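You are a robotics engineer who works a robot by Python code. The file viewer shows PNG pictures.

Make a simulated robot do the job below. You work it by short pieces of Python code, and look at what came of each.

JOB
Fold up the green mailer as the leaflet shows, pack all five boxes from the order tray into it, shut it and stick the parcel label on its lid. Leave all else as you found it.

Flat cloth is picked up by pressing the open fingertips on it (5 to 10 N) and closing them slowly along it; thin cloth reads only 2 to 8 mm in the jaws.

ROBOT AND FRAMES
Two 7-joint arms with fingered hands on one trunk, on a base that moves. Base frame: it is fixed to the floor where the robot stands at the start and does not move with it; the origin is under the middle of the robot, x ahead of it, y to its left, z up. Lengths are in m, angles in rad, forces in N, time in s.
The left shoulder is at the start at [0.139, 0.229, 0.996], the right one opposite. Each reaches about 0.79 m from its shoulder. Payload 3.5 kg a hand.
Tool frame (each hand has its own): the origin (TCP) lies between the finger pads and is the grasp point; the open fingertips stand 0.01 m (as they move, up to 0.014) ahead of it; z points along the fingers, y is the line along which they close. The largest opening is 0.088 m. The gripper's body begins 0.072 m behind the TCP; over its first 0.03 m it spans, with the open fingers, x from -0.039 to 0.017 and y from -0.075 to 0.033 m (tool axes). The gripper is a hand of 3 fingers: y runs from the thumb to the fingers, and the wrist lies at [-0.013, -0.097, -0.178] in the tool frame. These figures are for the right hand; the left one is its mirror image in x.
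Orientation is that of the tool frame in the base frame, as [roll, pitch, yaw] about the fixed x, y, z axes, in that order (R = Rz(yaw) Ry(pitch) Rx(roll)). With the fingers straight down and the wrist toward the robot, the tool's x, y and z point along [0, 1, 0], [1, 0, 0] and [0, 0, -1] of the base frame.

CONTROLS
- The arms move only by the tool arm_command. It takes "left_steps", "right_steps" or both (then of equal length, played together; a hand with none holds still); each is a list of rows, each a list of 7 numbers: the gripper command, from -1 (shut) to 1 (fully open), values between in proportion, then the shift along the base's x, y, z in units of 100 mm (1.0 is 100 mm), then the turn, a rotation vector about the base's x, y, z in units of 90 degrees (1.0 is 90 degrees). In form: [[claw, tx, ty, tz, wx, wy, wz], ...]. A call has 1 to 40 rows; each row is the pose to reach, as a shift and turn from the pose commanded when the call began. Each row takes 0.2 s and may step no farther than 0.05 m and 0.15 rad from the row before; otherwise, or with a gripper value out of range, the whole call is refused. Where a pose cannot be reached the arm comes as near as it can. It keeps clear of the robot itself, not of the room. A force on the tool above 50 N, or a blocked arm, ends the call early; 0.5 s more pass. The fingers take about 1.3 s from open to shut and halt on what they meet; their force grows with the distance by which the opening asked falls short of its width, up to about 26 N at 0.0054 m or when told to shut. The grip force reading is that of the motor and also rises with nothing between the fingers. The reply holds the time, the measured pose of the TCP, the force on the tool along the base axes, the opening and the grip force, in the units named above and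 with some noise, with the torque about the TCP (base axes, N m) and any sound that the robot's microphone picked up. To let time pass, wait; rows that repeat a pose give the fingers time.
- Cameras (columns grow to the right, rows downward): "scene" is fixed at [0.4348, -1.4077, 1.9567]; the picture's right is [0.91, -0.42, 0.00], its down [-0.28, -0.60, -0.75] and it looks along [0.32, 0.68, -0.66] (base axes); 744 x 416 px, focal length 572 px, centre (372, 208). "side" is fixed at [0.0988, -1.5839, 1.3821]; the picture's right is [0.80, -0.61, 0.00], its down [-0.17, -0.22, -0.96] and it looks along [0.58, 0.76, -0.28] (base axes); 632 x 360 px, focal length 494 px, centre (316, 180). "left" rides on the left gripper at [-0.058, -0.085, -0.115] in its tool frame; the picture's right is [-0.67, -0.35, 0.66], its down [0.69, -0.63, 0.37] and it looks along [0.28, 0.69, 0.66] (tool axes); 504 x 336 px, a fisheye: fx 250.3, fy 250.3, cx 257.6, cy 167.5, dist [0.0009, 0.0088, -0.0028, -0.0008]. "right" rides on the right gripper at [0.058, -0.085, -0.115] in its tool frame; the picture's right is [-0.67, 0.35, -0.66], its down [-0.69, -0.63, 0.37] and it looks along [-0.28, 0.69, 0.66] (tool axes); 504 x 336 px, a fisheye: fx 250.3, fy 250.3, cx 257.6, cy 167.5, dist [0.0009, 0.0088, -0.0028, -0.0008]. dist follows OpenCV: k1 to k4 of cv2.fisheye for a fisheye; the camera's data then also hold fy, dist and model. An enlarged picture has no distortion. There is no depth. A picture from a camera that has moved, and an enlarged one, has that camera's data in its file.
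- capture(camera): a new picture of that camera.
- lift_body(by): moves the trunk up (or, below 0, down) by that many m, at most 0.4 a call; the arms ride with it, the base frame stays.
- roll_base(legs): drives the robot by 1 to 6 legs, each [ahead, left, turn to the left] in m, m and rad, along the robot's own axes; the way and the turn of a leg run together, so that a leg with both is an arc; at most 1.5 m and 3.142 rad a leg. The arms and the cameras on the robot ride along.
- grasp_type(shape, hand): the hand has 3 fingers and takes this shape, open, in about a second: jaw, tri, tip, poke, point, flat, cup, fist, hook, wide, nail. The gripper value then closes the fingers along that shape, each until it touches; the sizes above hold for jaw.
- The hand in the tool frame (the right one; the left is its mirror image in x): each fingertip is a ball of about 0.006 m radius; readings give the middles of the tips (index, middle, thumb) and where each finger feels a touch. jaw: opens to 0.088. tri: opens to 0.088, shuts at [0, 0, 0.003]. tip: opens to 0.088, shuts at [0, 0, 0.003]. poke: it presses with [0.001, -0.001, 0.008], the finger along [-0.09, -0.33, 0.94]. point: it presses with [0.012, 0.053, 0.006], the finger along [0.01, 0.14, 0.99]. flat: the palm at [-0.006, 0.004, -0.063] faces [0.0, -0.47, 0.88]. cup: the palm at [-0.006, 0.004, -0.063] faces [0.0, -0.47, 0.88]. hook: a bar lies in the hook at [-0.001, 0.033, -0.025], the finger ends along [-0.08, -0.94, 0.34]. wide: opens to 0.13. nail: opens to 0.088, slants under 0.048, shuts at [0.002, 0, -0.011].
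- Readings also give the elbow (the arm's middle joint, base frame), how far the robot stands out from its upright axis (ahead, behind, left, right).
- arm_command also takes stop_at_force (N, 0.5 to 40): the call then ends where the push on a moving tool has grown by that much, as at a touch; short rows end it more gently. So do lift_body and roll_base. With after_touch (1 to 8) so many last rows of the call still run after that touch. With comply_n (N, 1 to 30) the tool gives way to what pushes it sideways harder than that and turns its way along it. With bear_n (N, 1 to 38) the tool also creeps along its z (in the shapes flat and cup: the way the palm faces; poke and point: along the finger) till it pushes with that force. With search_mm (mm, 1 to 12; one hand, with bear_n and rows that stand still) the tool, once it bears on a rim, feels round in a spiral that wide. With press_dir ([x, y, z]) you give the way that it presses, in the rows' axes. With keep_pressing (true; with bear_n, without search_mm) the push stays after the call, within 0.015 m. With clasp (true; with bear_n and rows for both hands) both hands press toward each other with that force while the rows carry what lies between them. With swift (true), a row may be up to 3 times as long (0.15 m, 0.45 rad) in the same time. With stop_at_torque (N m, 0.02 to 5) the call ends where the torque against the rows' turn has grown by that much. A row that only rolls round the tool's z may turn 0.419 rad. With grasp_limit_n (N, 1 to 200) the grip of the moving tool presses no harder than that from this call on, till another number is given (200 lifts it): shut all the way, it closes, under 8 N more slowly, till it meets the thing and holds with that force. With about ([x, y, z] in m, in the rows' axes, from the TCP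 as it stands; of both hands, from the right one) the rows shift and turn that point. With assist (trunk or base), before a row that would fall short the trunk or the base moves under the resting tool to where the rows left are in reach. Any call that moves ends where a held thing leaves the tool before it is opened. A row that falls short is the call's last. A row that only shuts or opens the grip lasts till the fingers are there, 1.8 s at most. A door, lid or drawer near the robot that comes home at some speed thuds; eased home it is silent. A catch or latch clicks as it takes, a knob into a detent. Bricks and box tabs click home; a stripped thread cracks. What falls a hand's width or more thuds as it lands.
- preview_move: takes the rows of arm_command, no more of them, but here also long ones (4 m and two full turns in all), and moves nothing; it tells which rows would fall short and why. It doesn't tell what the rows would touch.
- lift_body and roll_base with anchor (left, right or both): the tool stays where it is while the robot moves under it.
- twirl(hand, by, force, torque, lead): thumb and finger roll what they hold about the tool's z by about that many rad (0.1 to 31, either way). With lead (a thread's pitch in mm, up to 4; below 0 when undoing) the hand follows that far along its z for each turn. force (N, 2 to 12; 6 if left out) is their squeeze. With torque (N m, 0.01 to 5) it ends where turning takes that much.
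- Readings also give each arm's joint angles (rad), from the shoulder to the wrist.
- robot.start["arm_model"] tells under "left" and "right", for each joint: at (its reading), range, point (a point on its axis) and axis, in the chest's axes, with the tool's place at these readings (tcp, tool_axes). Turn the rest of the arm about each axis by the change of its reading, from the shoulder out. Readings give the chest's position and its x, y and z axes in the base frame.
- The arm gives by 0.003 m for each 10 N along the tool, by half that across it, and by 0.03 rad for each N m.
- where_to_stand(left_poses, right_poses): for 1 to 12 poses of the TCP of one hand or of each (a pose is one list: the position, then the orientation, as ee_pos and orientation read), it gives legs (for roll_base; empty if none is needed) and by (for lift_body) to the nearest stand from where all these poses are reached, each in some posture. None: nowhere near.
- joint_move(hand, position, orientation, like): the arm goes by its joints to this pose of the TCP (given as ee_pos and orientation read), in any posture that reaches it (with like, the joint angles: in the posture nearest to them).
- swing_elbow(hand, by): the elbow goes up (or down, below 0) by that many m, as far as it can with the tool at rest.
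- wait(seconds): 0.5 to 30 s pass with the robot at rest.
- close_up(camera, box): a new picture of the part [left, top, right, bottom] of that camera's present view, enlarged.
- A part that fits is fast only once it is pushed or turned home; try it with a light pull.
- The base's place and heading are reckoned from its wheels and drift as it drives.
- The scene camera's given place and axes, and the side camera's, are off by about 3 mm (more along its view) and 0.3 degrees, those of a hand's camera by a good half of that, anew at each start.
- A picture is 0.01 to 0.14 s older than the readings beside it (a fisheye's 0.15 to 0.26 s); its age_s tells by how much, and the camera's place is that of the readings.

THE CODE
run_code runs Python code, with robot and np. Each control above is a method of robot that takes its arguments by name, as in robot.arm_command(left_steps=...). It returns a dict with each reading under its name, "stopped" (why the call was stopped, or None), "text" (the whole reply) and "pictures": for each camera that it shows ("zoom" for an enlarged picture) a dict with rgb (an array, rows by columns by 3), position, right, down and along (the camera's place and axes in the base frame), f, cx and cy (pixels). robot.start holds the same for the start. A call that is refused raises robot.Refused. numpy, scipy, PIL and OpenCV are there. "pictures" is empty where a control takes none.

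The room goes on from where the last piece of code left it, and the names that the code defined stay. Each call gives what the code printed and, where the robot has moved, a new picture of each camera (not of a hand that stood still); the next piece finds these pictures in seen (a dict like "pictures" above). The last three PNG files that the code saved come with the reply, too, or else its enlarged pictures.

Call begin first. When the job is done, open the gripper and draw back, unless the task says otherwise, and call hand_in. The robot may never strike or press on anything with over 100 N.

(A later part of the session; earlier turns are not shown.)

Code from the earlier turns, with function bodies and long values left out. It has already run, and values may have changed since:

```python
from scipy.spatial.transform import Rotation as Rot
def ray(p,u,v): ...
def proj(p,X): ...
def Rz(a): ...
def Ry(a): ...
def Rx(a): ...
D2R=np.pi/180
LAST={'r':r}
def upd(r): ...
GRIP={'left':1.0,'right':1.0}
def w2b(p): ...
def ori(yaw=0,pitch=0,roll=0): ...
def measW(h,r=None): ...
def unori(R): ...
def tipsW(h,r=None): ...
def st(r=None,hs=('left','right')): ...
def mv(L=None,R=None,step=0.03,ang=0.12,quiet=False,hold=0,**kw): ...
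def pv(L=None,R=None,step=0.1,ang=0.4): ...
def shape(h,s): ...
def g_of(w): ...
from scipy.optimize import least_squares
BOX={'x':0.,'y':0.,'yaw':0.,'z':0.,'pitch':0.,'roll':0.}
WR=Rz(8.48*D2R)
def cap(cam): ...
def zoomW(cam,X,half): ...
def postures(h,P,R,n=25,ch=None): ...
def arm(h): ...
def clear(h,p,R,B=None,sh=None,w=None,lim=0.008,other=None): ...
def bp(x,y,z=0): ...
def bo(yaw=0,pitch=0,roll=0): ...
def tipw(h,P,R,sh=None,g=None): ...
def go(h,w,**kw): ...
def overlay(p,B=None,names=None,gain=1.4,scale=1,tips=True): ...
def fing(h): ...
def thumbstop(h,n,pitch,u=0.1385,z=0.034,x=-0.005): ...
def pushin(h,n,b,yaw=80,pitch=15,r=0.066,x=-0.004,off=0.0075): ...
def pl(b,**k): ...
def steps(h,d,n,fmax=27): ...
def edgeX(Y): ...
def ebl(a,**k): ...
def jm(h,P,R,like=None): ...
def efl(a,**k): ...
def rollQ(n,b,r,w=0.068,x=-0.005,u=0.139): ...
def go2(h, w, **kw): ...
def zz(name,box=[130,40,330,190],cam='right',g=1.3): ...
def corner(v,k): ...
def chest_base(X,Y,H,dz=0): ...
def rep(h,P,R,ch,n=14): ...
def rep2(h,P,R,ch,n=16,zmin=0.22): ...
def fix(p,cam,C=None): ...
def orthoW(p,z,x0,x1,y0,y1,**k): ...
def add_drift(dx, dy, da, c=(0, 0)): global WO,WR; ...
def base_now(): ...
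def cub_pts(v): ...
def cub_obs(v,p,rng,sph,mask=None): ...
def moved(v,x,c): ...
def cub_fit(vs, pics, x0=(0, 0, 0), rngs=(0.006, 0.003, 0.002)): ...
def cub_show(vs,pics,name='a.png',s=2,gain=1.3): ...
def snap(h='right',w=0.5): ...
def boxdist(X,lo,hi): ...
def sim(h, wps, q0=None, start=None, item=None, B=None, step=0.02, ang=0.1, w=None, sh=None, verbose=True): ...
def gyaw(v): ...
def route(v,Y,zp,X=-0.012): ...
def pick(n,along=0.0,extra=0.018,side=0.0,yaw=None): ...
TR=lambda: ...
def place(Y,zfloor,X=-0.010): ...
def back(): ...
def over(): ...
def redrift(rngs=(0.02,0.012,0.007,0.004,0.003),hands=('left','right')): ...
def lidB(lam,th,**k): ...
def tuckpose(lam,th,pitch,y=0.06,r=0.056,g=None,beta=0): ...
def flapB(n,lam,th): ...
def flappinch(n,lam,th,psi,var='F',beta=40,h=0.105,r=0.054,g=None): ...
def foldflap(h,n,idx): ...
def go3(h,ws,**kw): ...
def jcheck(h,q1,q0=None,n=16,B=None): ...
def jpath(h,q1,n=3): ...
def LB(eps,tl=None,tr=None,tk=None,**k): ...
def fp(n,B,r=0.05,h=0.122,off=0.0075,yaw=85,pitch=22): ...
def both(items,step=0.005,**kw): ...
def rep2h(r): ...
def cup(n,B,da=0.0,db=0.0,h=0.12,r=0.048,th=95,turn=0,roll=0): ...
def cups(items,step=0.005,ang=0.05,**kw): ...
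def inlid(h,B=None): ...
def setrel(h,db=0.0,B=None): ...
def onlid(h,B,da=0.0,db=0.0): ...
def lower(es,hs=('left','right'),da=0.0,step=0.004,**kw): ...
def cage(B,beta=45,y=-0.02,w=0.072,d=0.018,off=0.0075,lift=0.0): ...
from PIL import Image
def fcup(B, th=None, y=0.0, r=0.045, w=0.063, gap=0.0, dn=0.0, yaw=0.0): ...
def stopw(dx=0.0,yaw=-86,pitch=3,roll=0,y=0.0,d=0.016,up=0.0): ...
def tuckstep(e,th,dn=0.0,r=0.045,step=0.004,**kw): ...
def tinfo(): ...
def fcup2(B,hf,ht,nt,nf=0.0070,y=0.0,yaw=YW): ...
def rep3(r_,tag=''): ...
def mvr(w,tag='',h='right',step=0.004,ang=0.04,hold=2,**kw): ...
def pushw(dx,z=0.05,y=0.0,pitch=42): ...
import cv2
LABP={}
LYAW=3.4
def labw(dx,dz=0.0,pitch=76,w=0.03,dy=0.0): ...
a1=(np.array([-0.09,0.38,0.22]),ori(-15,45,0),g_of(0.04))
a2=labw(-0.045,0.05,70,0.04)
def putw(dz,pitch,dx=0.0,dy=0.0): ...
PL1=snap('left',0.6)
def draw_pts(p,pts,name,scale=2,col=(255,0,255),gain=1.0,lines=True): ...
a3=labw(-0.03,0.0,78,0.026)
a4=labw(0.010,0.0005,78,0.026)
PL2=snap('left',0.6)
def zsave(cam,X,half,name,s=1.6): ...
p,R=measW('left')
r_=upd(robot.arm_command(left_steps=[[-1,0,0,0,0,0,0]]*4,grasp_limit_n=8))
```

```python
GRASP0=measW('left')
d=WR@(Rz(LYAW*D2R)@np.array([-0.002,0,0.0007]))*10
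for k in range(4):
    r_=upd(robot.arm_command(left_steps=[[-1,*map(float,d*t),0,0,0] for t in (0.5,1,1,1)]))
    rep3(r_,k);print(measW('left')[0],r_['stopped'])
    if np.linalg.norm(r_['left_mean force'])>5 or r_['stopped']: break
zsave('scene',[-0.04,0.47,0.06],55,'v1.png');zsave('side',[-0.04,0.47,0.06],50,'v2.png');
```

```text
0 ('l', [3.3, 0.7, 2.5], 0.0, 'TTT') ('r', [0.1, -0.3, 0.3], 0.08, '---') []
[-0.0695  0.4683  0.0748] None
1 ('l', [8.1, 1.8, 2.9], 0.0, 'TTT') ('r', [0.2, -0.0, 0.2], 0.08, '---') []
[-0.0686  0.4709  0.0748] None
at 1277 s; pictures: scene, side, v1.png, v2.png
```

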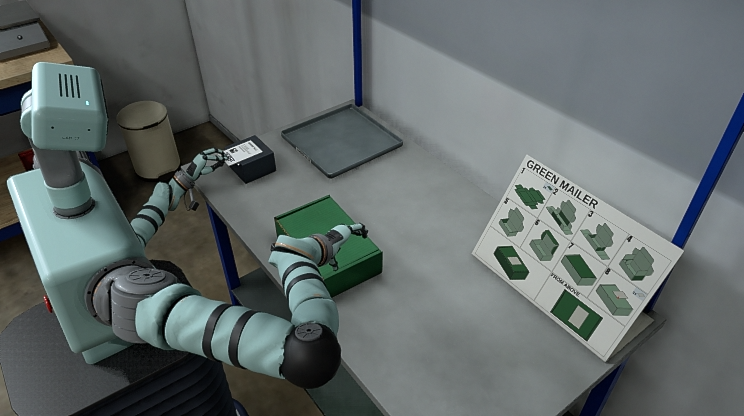

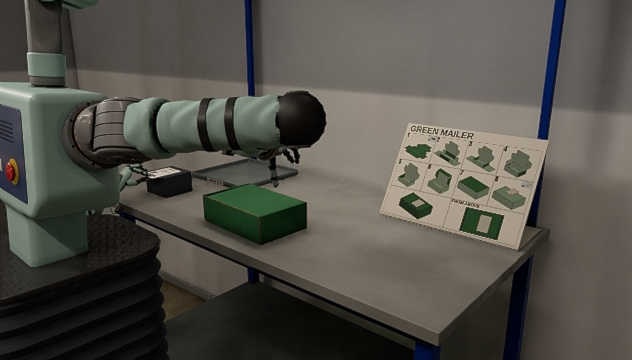

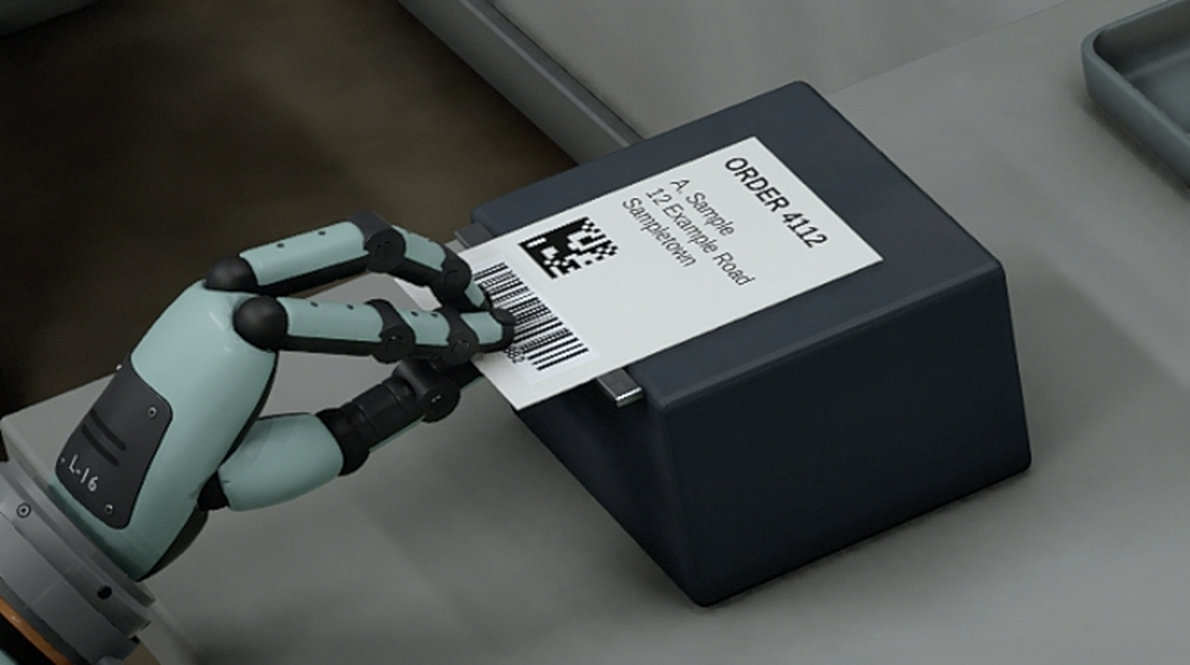

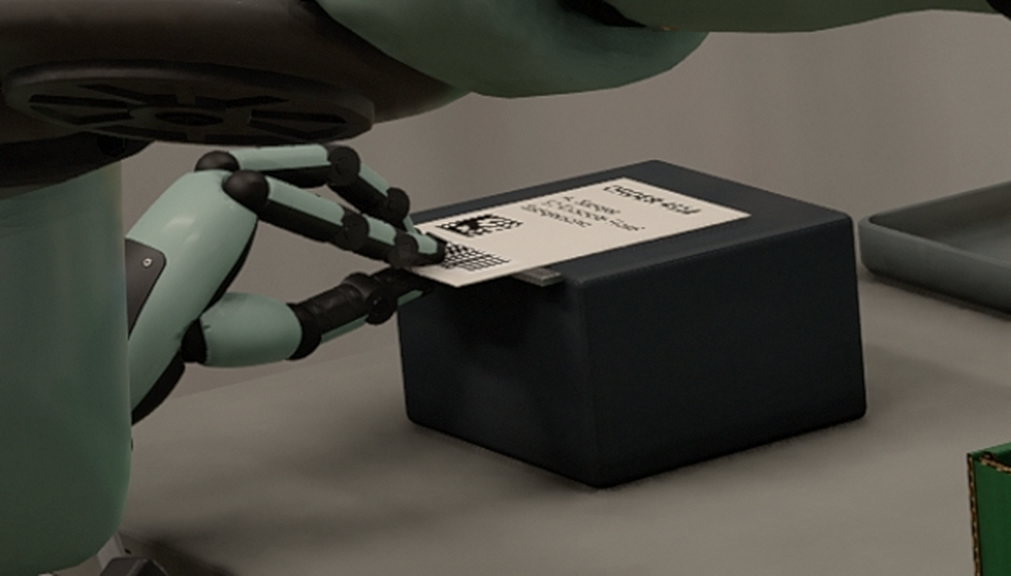

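```python
def lstep(d,tag=''):
    d=WR@(Rz(LYAW*D2R)@np.array(d,float))*10
    r_=upd(robot.arm_command(left_steps=[[-1,*map(float,d*t),0,0,0] for t in (0.5,1,1,1)]))
    rep3(r_,tag);print('   ',measW('left')[0],r_['stopped']);return r_
lstep([0.003,0,0.001],'ease')
for k in range(5):
    r_=lstep([0,0,0.0015],k)
    if np.linalg.norm(r_['left_mean force'])>5 or r_['stopped']: break
zsave('scene',[-0.04,0.47,0.06],55,'v1.png');zsave('side',[-0.04,0.47,0.06],50,'v2.png');
```

```text
ease ('l', [-0.0, -0.0, 0.3], 0.0, 'TTT') ('r', [-0.0, 0.1, 0.1], 0.08, '---') []
    [-0.0693  0.4694  0.0772] None
0 ('l', [-0.1, -0.1, 0.3], 0.0, 'TTT') ('r', [0.1, -0.1, -0.1], 0.08, '---') []
    [-0.0682  0.4707  0.0781] None
1 ('l', [0.2, 0.4, 0.3], 0.0, 'TTT') ('r', [0.2, -0.0, 0.2], 0.08, '---') []
    [-0.0696  0.4704  0.0789] None
2 ('l', [0.5, -0.2, 0.2], 0.0, 'TTT') ('r', [-0.2, -0.1, 0.1], 0.08, '---') []
    [-0.0696  0.4702  0.0817] None
3 ('l', [0.0, -0.2, -0.2], 0.0, 'TTT') ('r', [0.1, -0.2, -0.1], 0.08, '---') []
    [-0.0706  0.4696  0.0825] None
4 ('l', [0.0, 0.0, -0.4], 0.0, 'TTT') ('r', [0.0, 0.0, 0.3], 0.08, '---') []
    [-0.0687  0.47    0.0844] None
at 1283 s; pictures: scene, left, side, v1.png, v2.png
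```

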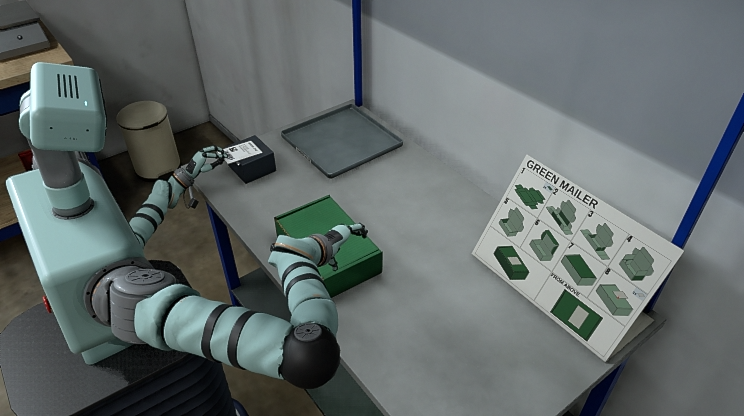

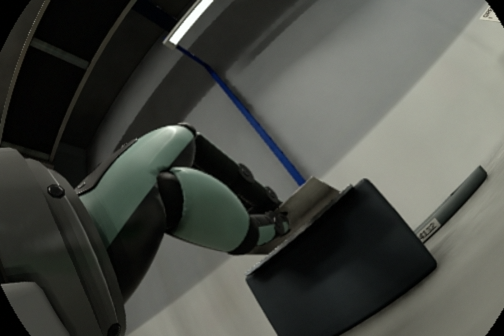

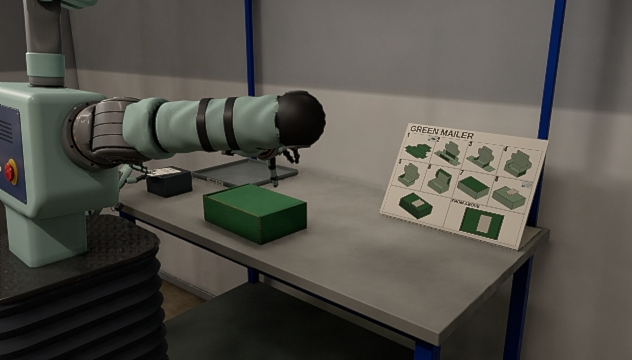

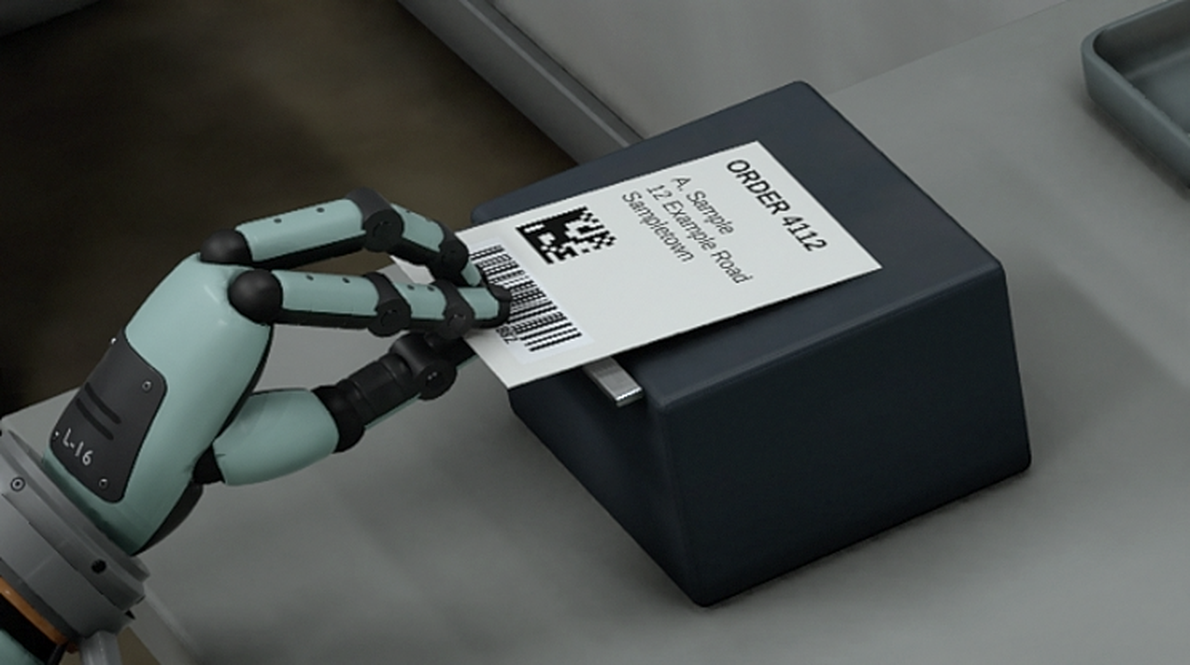

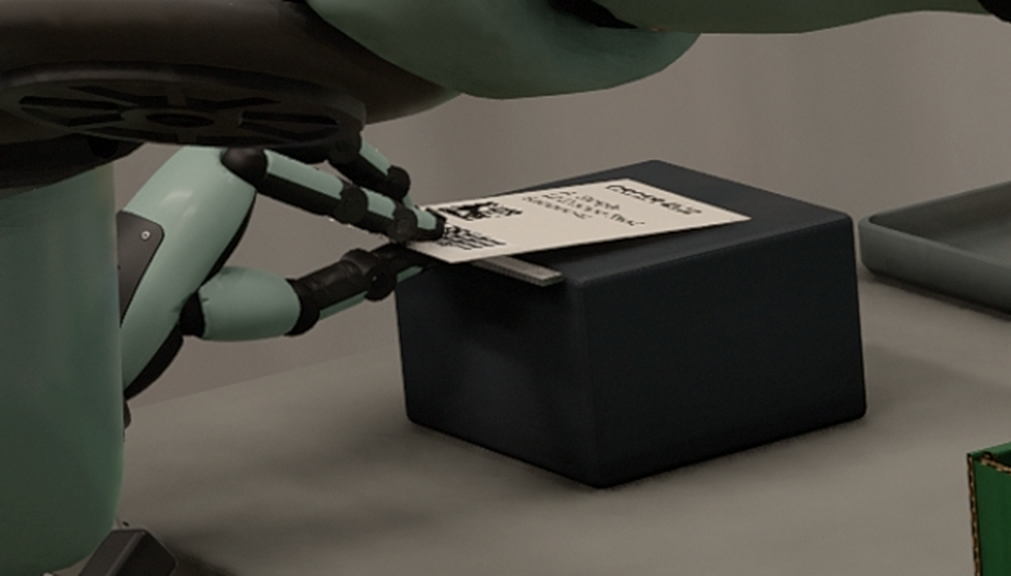

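```python
for k in range(4):
    r_=lstep([0,0,0.007],k)
    if np.linalg.norm(r_['left_mean force'])>3 or r_['stopped']: break
print(r_['left_touch'])
zsave('scene',[-0.04,0.47,0.08],55,'v1.png');zsave('side',[-0.04,0.47,0.08],50,'v2.png');
```

```text
0 ('l', [-0.1, 0.0, 0.3], 0.0, 'TTT') ('r', [-0.0, -0.2, -0.0], 0.08, '---') []
    [-0.0702  0.4705  0.0923] None
1 ('l', [0.3, 0.6, 0.1], 0.0, 'TTT') ('r', [0.3, -0.3, 0.3], 0.08, '---') []
    [-0.0689  0.4706  0.0991] None
2 ('l', [-0.0, -0.1, -0.2], 0.0, 'TTT') ('r', [-0.0, 0.0, 0.0], 0.08, '---') []
    [-0.07    0.4702  0.1055] None
3 ('l', [0.5, 0.5, 0.1], 0.0, 'TTT') ('r', [0.3, 0.2, -0.3], 0.08, '---') []
    [-0.0695  0.4696  0.1112] None
[[-0.0049, -0.0015, 0.0031], [0.0088, 0.0002, 0.0003], [-0.0009, -0.0023, 0.0027]]
at 1287 s; pictures: scene, left, side, v1.png, v2.png
```

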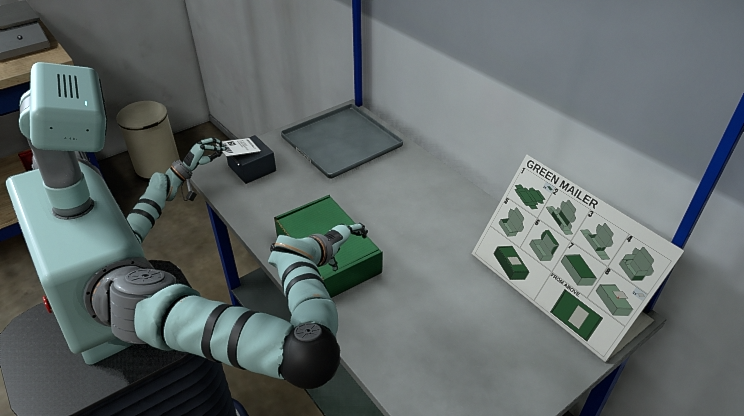

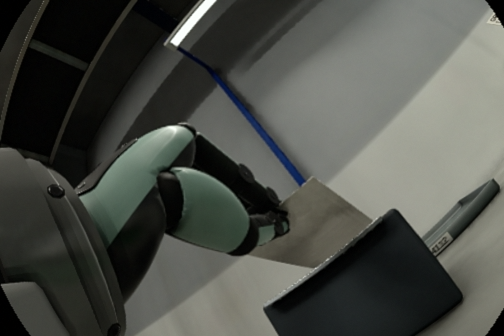

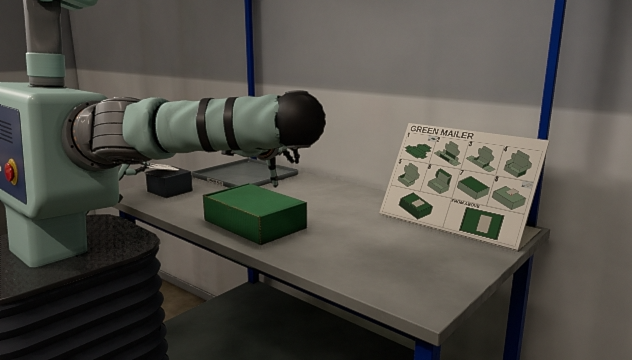

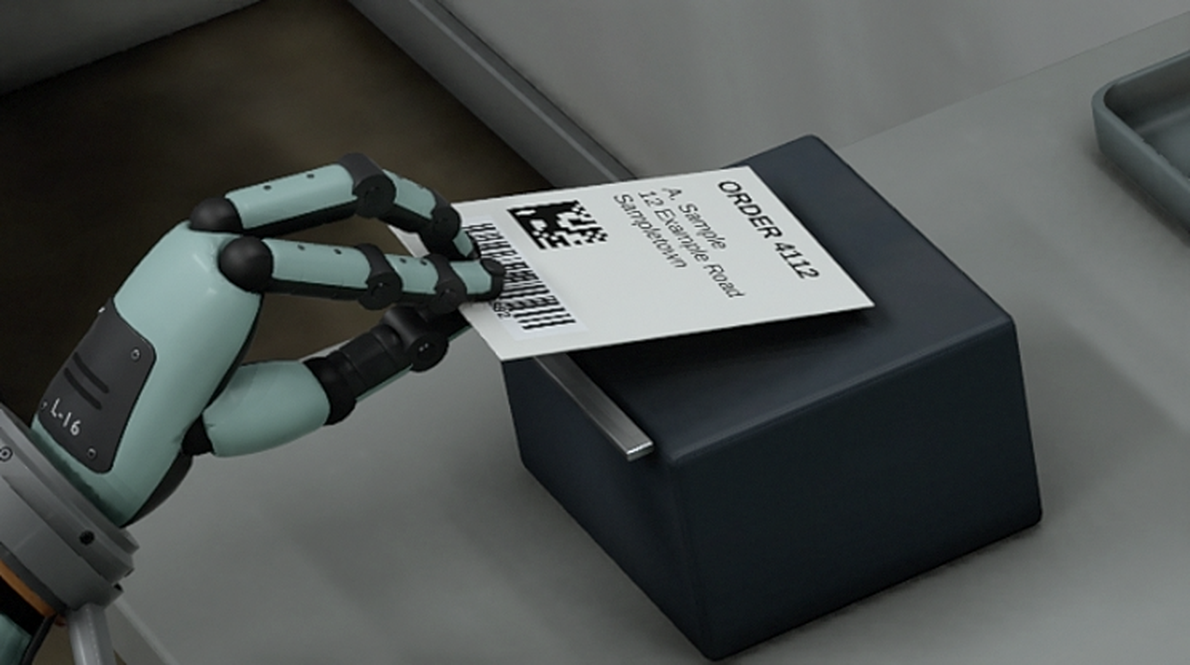

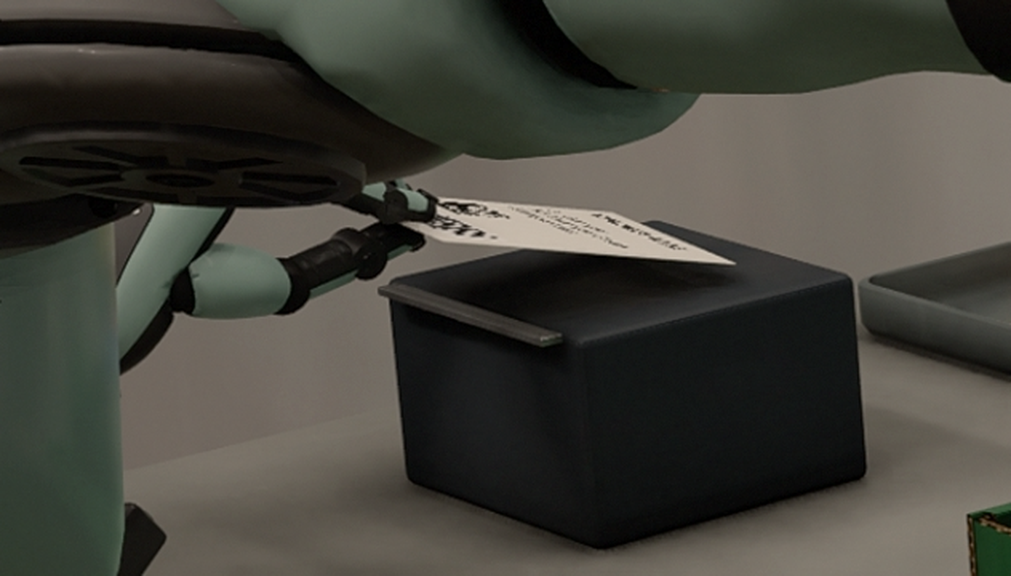

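```python
p,R=measW('left')
c1=(p+[0,0,0.04],R);c2=(np.array([-0.03,0.27,0.15]),ori(0,78,0))
r_=pv(L=[c1,c2],step=0.04,ang=0.15)
go('left',[c1],step=0.01)
go('left',[c2],step=0.015,hold=2)
arm('left');print(LAST['r']['left_touch'])
Q1=zsave('scene',[0.01,0.27,0.13],55,'v1.png');Q2=zsave('side',[0.01,0.27,0.13],50,'v2.png')
Q3=snap('left',0.5);Image.fromarray(np.clip(Q3['rgb']*1.3,0,255).astype(np.uint8)).resize((1512,1008),Image.LANCZOS).save('v0.png')
```

```text
7 rows: every row is in reach
left fingertips at the last pose, as now bent (base frame): [[0.685, -0.205, 1.004], [0.682, -0.191, 1.006], [0.681, -0.201, 0.996]]
t=1288.0 stop=None
 l p=[-0.0709  0.4692  0.1531] o=[ 2.4 78.   1.1] F=[-0.3  0.8 -0.1] w=0.0000 g=7.6 tip0=[-0.0676  0.4637  0.1544]
  > left_touch: [[-0.0047, -0.0019, 0.0025], [0.0087, -0.0002, 0.0009], [-0.0006, -0.0022, 0.0021]]
  > left joints allow a turn about the tool's z of: [6.283, -4.712]
t=1291.6 stop=None
 l p=[-0.028   0.2708  0.1504] o=[-0.2 78.1 -0.3] F=[ 0.2 -0.6  0.2] w=0.0000 g=7.9 tip0=[-0.0236  0.2653  0.1512]
  > left_mean force: [0.13, 0.04, 0.1]
  > left_touch: [[-0.005, -0.0011, 0.0031], [0.009, 0.0002, 0.0007], [-0.0009, -0.0011, 0.0023]]
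  > right_mean force: [-0.26, -0.12, 0.32]
  > left joints allow a turn about the tool's z of: [1.92, -0.175]
left q [-0.084 -0.047  0.126  1.965  2.512 -0.312 -2.313] elbow [-0.5045  0.2357  0.0581] trunk [-0.287, 0.168]
[[-0.005, -0.0011, 0.0031], [0.009, 0.0002, 0.0007], [-0.0009, -0.0011, 0.0023]]
at 1292 s; pictures: scene, left, side, v1.png, v2.png, v0.png
```

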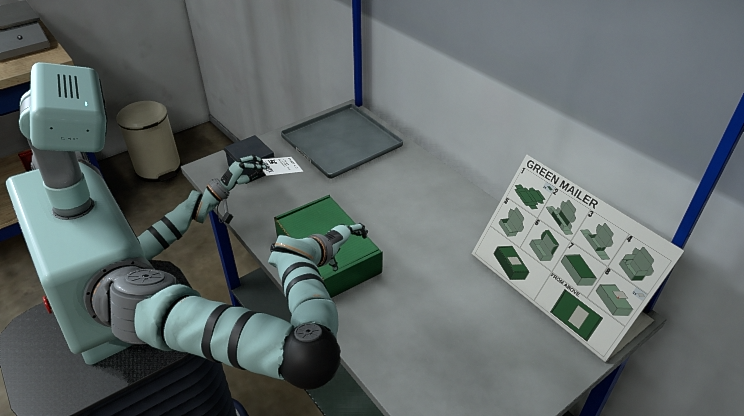

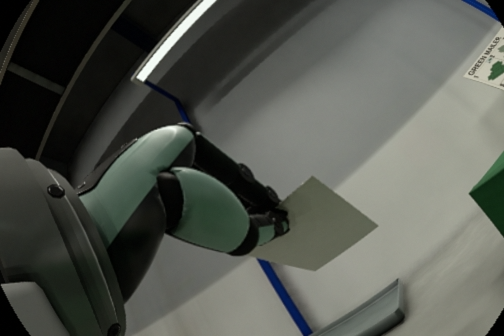

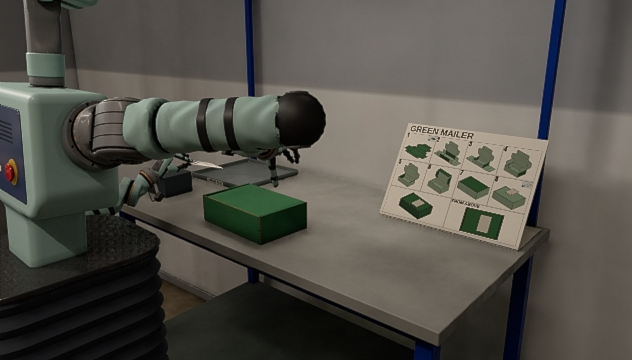

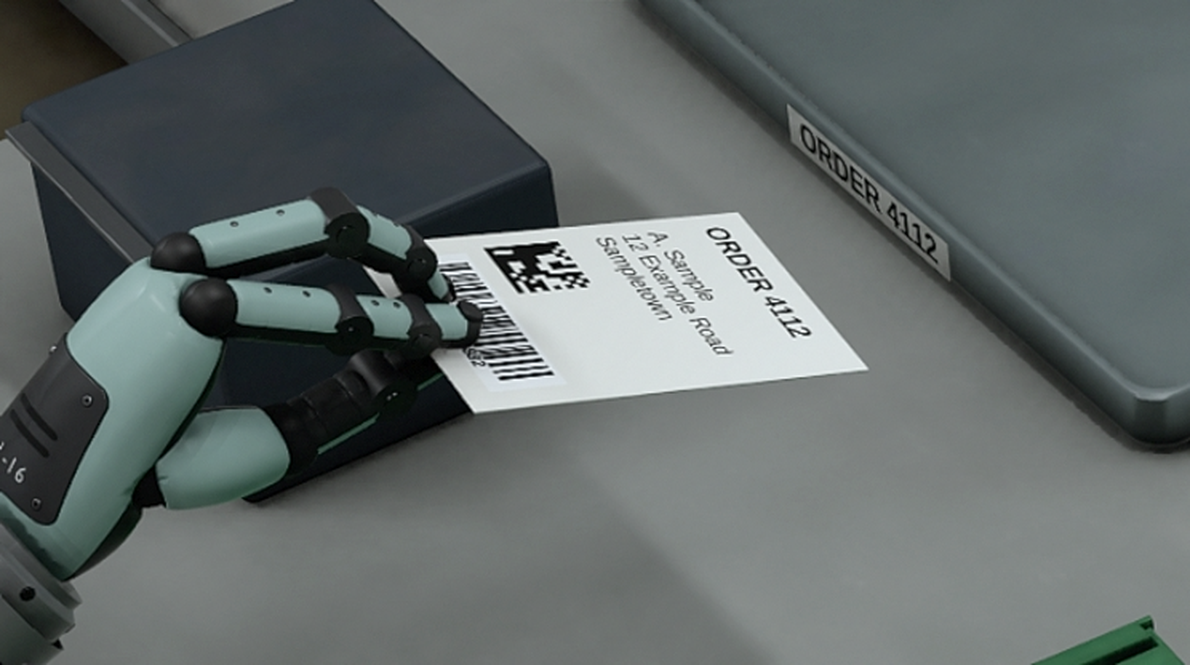

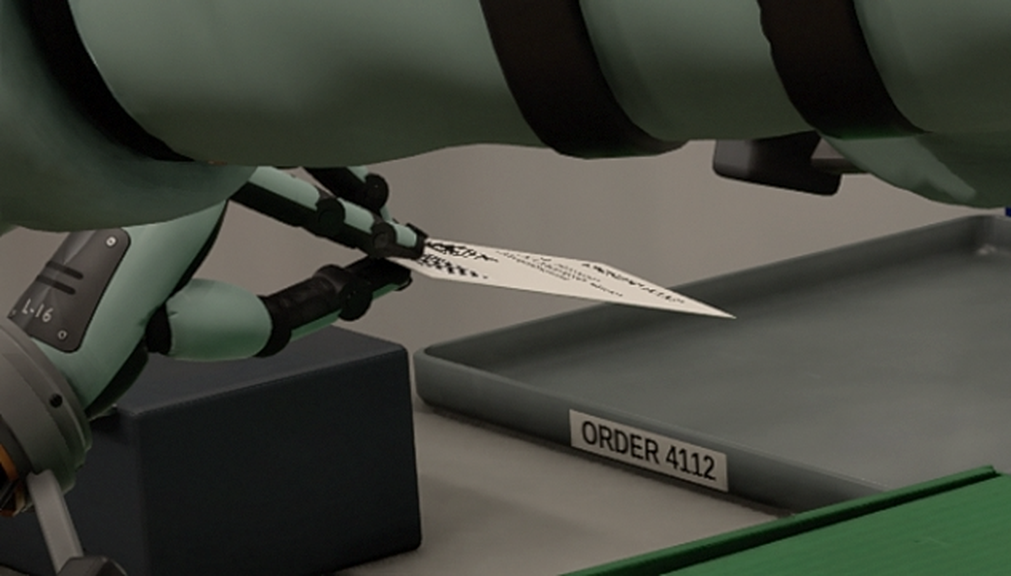

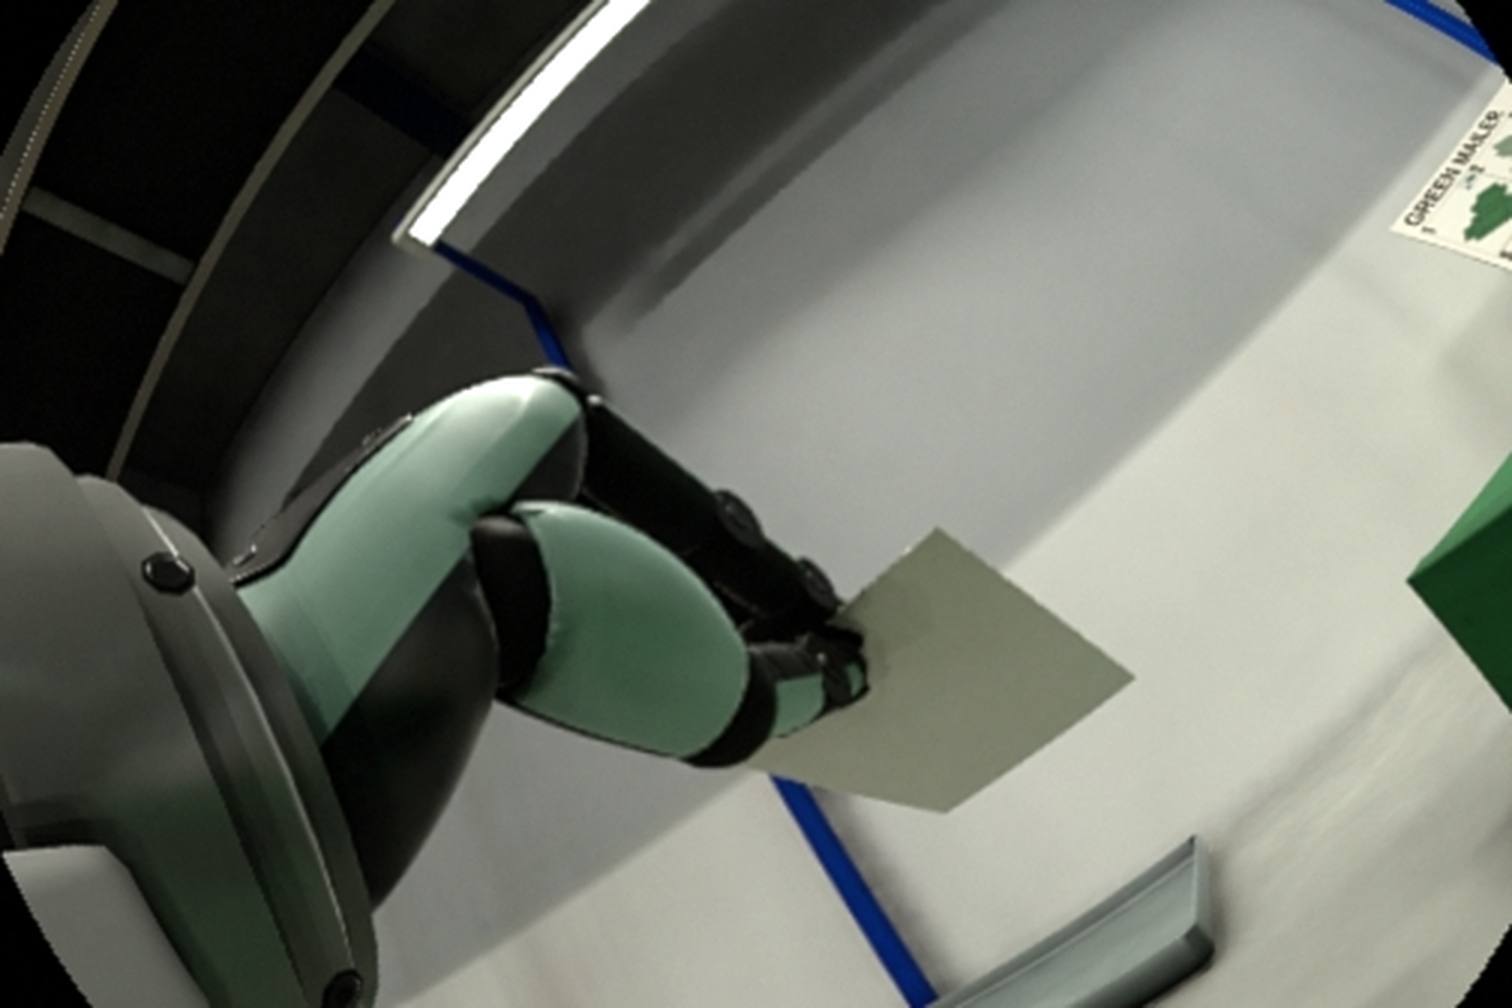

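```python
LL,LW=0.114,0.075
LC={'FL':np.array([-LL/2,LW/2,0]),'FR':np.array([-LL/2,-LW/2,0]),'BR':np.array([LL/2,-LW/2,0]),'BL':np.array([LL/2,LW/2,0])}
def labfit(obs,x0):
    def res_(x):
        R=Rot.from_euler('xyz',x[3:]).as_matrix();o=[]
        for p,k,u,v in obs:
            X=w2b(R@LC[k]+x[:3]);c,d=ray(p,u,v);e=X-c;o+=list(e-d*(e@d))
        return np.array(o)
    s=least_squares(res_,x0,loss='soft_l1',f_scale=0.001);print('label',np.round(s.x[:3],4),'roll,pitch,yaw',np.round(np.degrees(s.x[3:]),1),'res',np.round(np.linalg.norm(s.fun.reshape(-1,3),axis=1)*1000,1));return s.x
sx=lambda u,s:(u+0.5)/s-0.5
obs=[(Q1,k,sx(u,1.6),sx(v,1.6)) for k,u,v in [('FR',473,412),('BR',868,370),('BL',738,212)]]+[(Q2,k,sx(u,1.6),sx(v,1.6)) for k,u,v in [('BR',736,318),('BL',618,260)]]+[(Q3,k,sx(u,3),sx(v,3)) for k,u,v in [('FR',937,527),('BR',1135,678),('BL',945,812)]]
x=labfit(obs,np.array([0.015,0.27,0.13,0,0.3,0]))
p,R=measW('left');RL=Rot.from_euler('xyz',x[3:]).as_matrix();LREL=(R.T@(x[:3]-p),R.T@RL);print(np.round(LREL[0],4))
print('TCP in label',np.round(RL.T@(p-x[:3]),4))
def lput(dz=0.0,tilt=18,dx=0.0,dy=0.0,yaw=0.0,roll=0.0):
    RL=Rz((BOX['yaw']+yaw)*D2R)@Ry(tilt*D2R)@Rx(roll*D2R);far=bp(LL/2+dx,-0.0195+dy,0.0800+dz);c=far-RL@[LL/2,0,0]
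    R=RL@LREL[1].T;return (c-R@LREL[0],R,None)
for tilt in (16,20,24):
    w=lput(0,tilt);print(tilt,np.round(w[0],4),np.round(unori(w[1]),1),clear('left',w[0],w[1],w=0.0,lim=0.03))
    for m,q,el in postures('left',w[0],w[1],n=20)[:5]: print('     ',round(m,2),np.round(q,2),np.round(el,2))
```

```text
label [0.016  0.2701 0.1351] roll,pitch,yaw [ 4.3 16.6 -1.1] res [1.3 1.7 2.5 1.6 2.3 3.3 1.9 3.1]
[-0.0004 -0.0059  0.0463]
TCP in label [-0.0466  0.0002  0.0021]
16 [-0.0291 -0.0049  0.1106] [ 21.   77.9 -20.2] {'thumb:front': 7.6, 'thumb:lid': 11.0, 'thumb:tuck': 11.0}
      0.53 [ 0.46  0.13 -1.05  1.49 -1.24 -1.46  2.27] [-0.36  0.25  0.08]
      0.48 [ 0.38  0.08 -0.95  1.49  0.99  1.32 -1.65] [-0.38  0.24  0.07]
      0.44 [ 0.33  0.04 -0.9   1.48 -1.5  -1.25  2.23] [-0.39  0.23  0.07]
      0.43 [ 0.32  0.03 -0.88  1.48 -1.54 -1.22  2.23] [-0.4   0.23  0.07]
      0.36 [ 0.24 -0.05 -0.78  1.48 -1.72 -1.1   2.23] [-0.42  0.21  0.06]
20 [-0.0267 -0.0049  0.1174] [ 15.8  74.1 -14.8] {'thumb:front': 17.2, 'thumb:lid': 20.2, 'thumb:tuck': 20.2}
      0.54 [ 0.46  0.14 -1.03  1.57 -1.16 -1.41  2.15] [-0.36  0.25  0.08]
      0.51 [ 0.42  0.11 -0.98  1.57  1.15  1.35 -1.78] [-0.37  0.25  0.08]
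      0.49 [ 0.39  0.09 -0.95  1.56 -1.29 -1.3   2.11] [-0.38  0.24  0.07]
      0.42 [ 0.3   0.02 -0.85  1.56 -1.46 -1.15  2.08] [-0.4   0.23  0.07]
      0.36 [ 0.23 -0.05 -0.77  1.56 -1.6  -1.04  2.08] [-0.42  0.21  0.06]
24 [-0.0239 -0.0049  0.124 ] [ 12.6  70.2 -11.5] {'thumb:front': 26.9, 'thumb:lid': 29.7, 'thumb:tuck': 29.7}
      0.55 [ 0.47  0.15 -1.02  1.63  1.3   1.4  -1.9 ] [-0.35  0.26  0.08]
      0.54 [ 0.45  0.14 -1.    1.63 -1.07 -1.38  2.03] [-0.36  0.25  0.08]
      0.44 [ 0.32  0.04 -0.86  1.63 -1.3  -1.16  1.95] [-0.39  0.23  0.07]
      0.4 [ 0.28 -0.   -0.82  1.63 -1.38 -1.08  1.93] [-0.41  0.22  0.07]
      0.35 [ 0.24 -0.05 -0.77  1.62 -1.47 -1.    1.92] [-0.42  0.21  0.06]
at 1292 s; pictures: none, as the robot has not moved
```

```python
shape('right','point')
RP=bo(70,12,0)
def rpt(x,y,z): return tipw('right',bp(x,y,z),RP,'point')
rw=rpt(0.055,-0.13,0.17);rp_=rpt(0.049,-0.0195,0.090)
sim('right',[rw,rpt(0.049,-0.0195,0.14),rp_])
wl=lput(0,18);print(clear('right',rp_[0],rp_[1],other=(wl[0],wl[1]),lim=0.04))
pv(R=[rw,rpt(0.049,-0.0195,0.14),rp_],step=0.04,ang=0.15)
go('right',[rw],step=0.03);arm('right')
w1_=(np.array([-0.028,0.2,0.19]),ori(0,77,0));w2_=lput(0.07,18)
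pv(L=[w1_,w2_,lput(0,18)],step=0.02,ang=0.1)
sim('left',[w1_,w2_,lput(0,18)],w=0.0);
```

```text
0 mg 0.03 err 0.0002 e [-0.2  -0.34  0.49] [ 2.   0.9 -2.5  1.4  0.4  0.8  1. ] {}
1 mg 0.05 err 0.0000 e [-0.17 -0.28  0.47] [ 1.9  0.7 -2.4  1.4  0.6  0.6  1.1] {}
2 mg 0.18 err 0.0000 e [-0.16 -0.29  0.43] [ 1.8  0.6 -2.4  1.3  0.6  0.5  1. ] {'hand:lid': 5}
{'mid:back': 28.1, 'index:back': 28.8, 'mid:lid': 17.6, 'thumb:lid': 13.5, 'index:lid': 3.8, 'mid:lfR': 39.0, 'thumb:lfR': 34.5, 'thumb:tR': 36.6, 'thumb:iR': 36.6}
12 rows: every row is in reach
right fingertips at the last pose, as now bent (base frame): [[0.803, -0.461, 0.942], [0.806, -0.534, 0.969], [0.792, -0.492, 0.956]]
t=1296.0 stop=None
 r p=[ 0.0606 -0.1665  0.1573] o=[69.5 12.1  0.2] F=[ 0.2 -0.4 -0.1] w=0.0000 g=0.0 tip0=[ 0.0677 -0.1134  0.1687]
  > left_touch: [[-0.0049, -0.0014, 0.0042], [0.0092, 0.0002, 0.0008], [-0.0012, -0.0006, 0.0024]]
  > right joints allow a turn about the tool's z of: [3.142, -1.222]
right q [ 2.018  0.874 -2.562  1.391  0.442  0.803  0.972] elbow [-0.1965 -0.3382  0.491 ] trunk [-0.287, 0.168]
20 rows: left hand would fall short: row 6, 7, 8, 9, 10, 11, 12, 13, 14, 15, 16, 17, 18, 19, 20 (row 6: the arm would meet the robot's body; short by 0.007 m and 0.0 rad; another posture of the arm reaches the last pose; with assist the robot looks for a place from which the rows are in reach)
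left fingertips at the last pose, as now bent (base frame): [[0.717, -0.478, 0.965], [0.714, -0.464, 0.967], [0.714, -0.475, 0.958]]
0 mg 0.28 err 0.0000 e [-0.5   0.21  0.06] [-0.1 -0.1 -0.1  2.1  2.4 -0.1 -2.5] {'arm:table': -14}
1 mg 0.03 err 0.0506 e [-0.49  0.13  0.08] [-0.1 -0.4 -0.4  1.9  2.6 -0.1 -3. ] {'arm:table': -9}
2 mg 0.03 err 0.0514 e [-0.5   0.13  0.08] [-0.1 -0.4 -0.3  1.7  2.8 -0.4 -3. ] {'arm:table': 9, 'hand:front': 14, 'hand:lid': 17, 'hand:tuck': 17}
at 1296 s; pictures: scene, right, side
```

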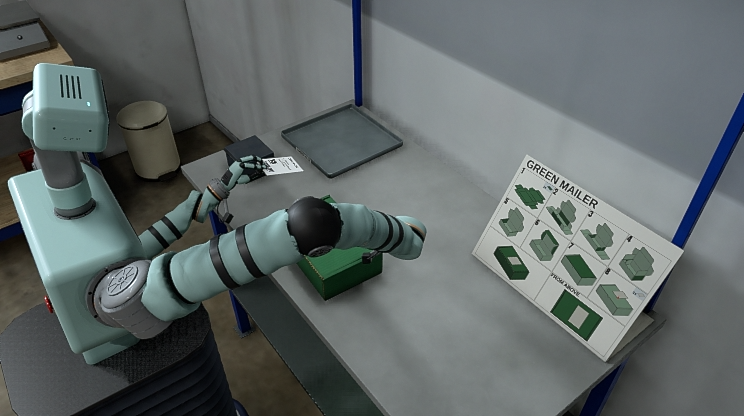

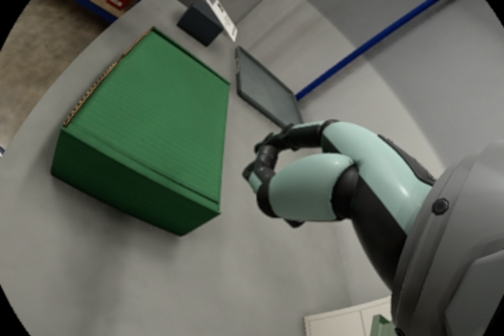

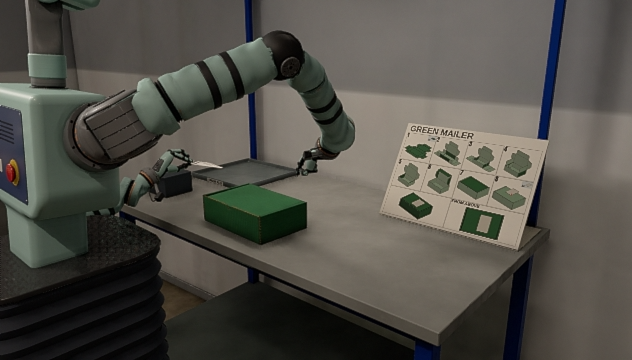

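```python
for pit in (45,35):
    path=[(np.array([-0.028,0.27,0.20]),ori(0,76,0)),(np.array([-0.01,0.27,0.23]),ori(0,pit,0)),(np.array([-0.01,0.0,0.23]),ori(-8,pit,0)),lput(0.09,22),lput(0.04,18),lput(0,18)]
    sim('left',path,w=0.0);pv(L=path,step=0.03,ang=0.15)
    for w in path[2:4]: print(clear('left',w[0],w[1],w=0.0,other=True,lim=0.05))
```

```text
0 mg 0.37 err 0.0000 e [-0.5   0.29  0.06] [-0.1  0.1  0.   2.1  2.4  0.  -2.3] {'arm:table': -15}
1 mg 0.05 err 0.0000 e [-0.39  0.45  0.15] [ 0.3  0.8 -0.2  2.3  2.8  1.2 -2.7] {'arm:table': -3}
2 mg 0.10 err 0.0000 e [-0.28  0.26  0.13] [ 0.7  0.2 -0.7  2.1  2.2  1.6 -2.8] {}
3 mg 0.29 err 0.0000 e [-0.33  0.25  0.09] [ 0.5  0.1 -1.   1.9  1.4  1.4 -2.2] {'arm:table': 22}
4 mg 0.55 err 0.0000 e [-0.34  0.26  0.09] [ 0.5  0.2 -1.   1.7  1.2  1.4 -1.9] {'arm:table': 17}
5 mg 0.56 err 0.0000 e [-0.35  0.26  0.08] [ 0.5  0.2 -1.1  1.5  1.1  1.5 -1.8] {'arm:table': 10, 'hand:front': 14, 'hand:lid': 17, 'hand:tuck': 17}
23 rows: every row is in reach
left fingertips at the last pose, as now bent (base frame): [[0.717, -0.478, 0.965], [0.714, -0.464, 0.967], [0.714, -0.475, 0.958]]
{}
{}
0 mg 0.37 err 0.0000 e [-0.5   0.29  0.06] [-0.1  0.1  0.   2.1  2.4  0.  -2.3] {'arm:table': -15}
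1 mg 0.03 err 0.0001 e [-0.32  0.49  0.47] [ 1.8  1.5 -2.   2.3  2.8  1.2 -1.5] {'arm:table': -3}
2 mg 0.03 err 0.0007 e [-0.17  0.32  0.35] [ 1.5  0.6 -1.4  2.1  2.7  1.9 -2.1] {}
3 mg 0.03 err 0.0002 e [-0.17  0.25  0.31] [ 1.5  0.3 -1.8  1.9  1.4  2.8 -2.4] {}
4 mg 0.03 err 0.0000 e [-0.18  0.24  0.26] [ 1.3  0.3 -1.9  1.7  1.2  2.8 -2.3] {}
5 mg 0.03 err 0.0000 e [-0.19  0.22  0.24] [ 1.3  0.2 -2.   1.5  1.2  2.8 -2.2] {'arm:table': 10, 'hand:front': 14, 'hand:lid': 17, 'hand:tuck': 17}
25 rows: every row is in reach
left fingertips at the last pose, as now bent (base frame): [[0.717, -0.478, 0.965], [0.714, -0.464, 0.967], [0.714, -0.475, 0.958]]
{}
{}
at 1296 s; pictures: scene, side
```

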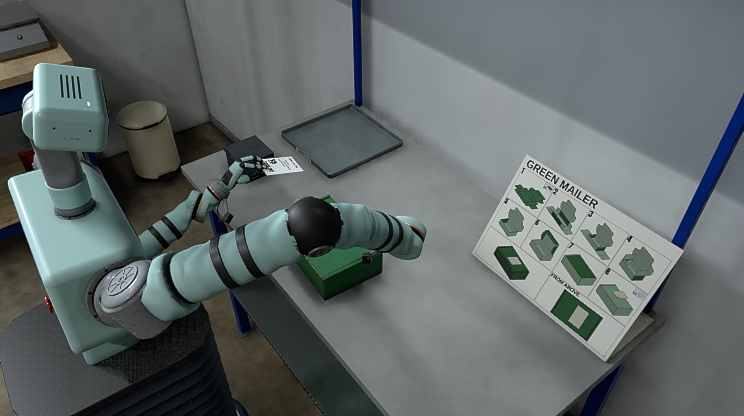

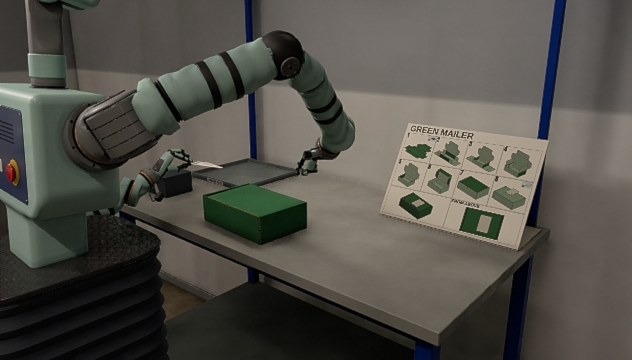

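```python
pit=48
path=[(np.array([-0.028,0.27,0.20]),ori(0,76,0)),(np.array([-0.01,0.26,0.23]),ori(0,pit,0)),(np.array([-0.01,0.0,0.23]),ori(-8,pit,0)),lput(0.09,22),lput(0.045,18)]
r_=pv(L=path+[lput(0,18)],step=0.03,ang=0.15)
assert 'every row' in r_['text']
for w in path:
    go('left',[w],step=0.02,ang=0.08);arm('left')
Q3=snap('left',0.6);Q4=cap('right')
c=bp(0.0,-0.0195,0.13)
Q1=zsave('scene',c,60,'v1.png');Q2=zsave('side',c,55,'v2.png')
im=np.concatenate([Q3['rgb'],Q4['rgb']],1);Image.fromarray(np.clip(im*1.3,0,255).astype(np.uint8)).resize((2016,672),Image.LANCZOS).save('v0.png')
```

```text
23 rows: every row is in reach
left fingertips at the last pose, as now bent (base frame): [[0.717, -0.478, 0.965], [0.714, -0.464, 0.967], [0.714, -0.475, 0.958]]
t=1297.1 stop=None
 l p=[-0.0278  0.2706  0.1984] o=[-0.5 75.9  0.7] F=[1.3 0.8 0.4] w=0.0000 g=8.0 tip0=[-0.0242  0.2654  0.1997]
  > left_touch: [[-0.0053, -0.0015, 0.0038], [0.0088, 0.0002, 0.0008], [-0.0009, -0.001, 0.0022]]
  > left joints allow a turn about the tool's z of: [1.745, -0.349]
left q [-0.061  0.138  0.01   2.142  2.419  0.049 -2.307] elbow [-0.4993  0.2862  0.0587] trunk [-0.287, 0.168]
t=1298.9 stop=None
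 l p=[-0.009   0.2602  0.2287] o=[ 0.4 48.3 -0.3] F=[-0.3  1.   0.2] w=0.0000 g=7.9 tip0=[-0.0043  0.2548  0.2284]
  > left_touch: [[-0.0049, -0.0005, 0.0024], [0.0091, -0.0001, 0.0007], [-0.0009, -0.0012, 0.0019]]
  > left joints allow a turn about the tool's z of: [5.934, -1.92]
left q [ 0.29   0.815 -0.267  2.346  2.693  1.196 -2.541] elbow [-0.3929  0.4548  0.1575] trunk [-0.287, 0.168]
t=1302.2 stop=None
 l p=[-0.0121 -0.0034  0.2315] o=[-8.2 47.9 -0.1] F=[ 0.5 -1.  -0.2] w=0.0000 g=7.8 tip0=[-0.0082 -0.0094  0.2312]
  > left_touch: [[-0.0048, -0.0004, 0.003], [0.0092, 0.0001, 0.0007], [-0.0011, -0.0013, 0.0012]]
  > left joints allow a turn about the tool's z of: [0.698, -0.873]
left q [ 0.724  0.253 -0.808  2.098  2.168  1.613 -2.704] elbow [-0.2741  0.277   0.1347] trunk [-0.287, 0.168]
t=1304.0 stop=None
 l p=[-0.0248 -0.0037  0.2102] o=[ 13.3  72.2 -12.1] F=[-0.1 -0.5  0.2] w=0.0000 g=8.2 tip0=[-0.0207 -0.0084  0.2113]
  > left_touch: [[-0.0048, -0.0014, 0.0031], [0.0087, -0.0002, 0.0013], [0.0002, -0.001, 0.0021]]
  > left joints allow a turn about the tool's z of: [1.745, -0.698]
left q [ 0.564  0.182 -0.997  1.873  1.422  1.47  -2.185] elbow [-0.3216  0.2613  0.1007] trunk [-0.287, 0.168]
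t=1304.9 stop=None
 l p=[-0.0274 -0.0044  0.1591] o=[ 18.5  75.8 -17.3] F=[-0.5 -0.  -0.4] w=0.0000 g=7.7 tip0=[-0.0226 -0.01    0.1616]
  > left_touch: [[-0.0049, -0.0007, 0.0034], [0.0095, 0.0006, 0.0004], [-0.0017, -0.0013, 0.0025]]
  > left joints allow a turn about the tool's z of: [2.094, -0.873]
left q [ 0.527  0.19  -1.073  1.698  1.225  1.501 -1.943] elbow [-0.3344  0.2647  0.0915] trunk [-0.287, 0.168]
at 1306 s; pictures: scene, left, side, v1.png, v2.png
```

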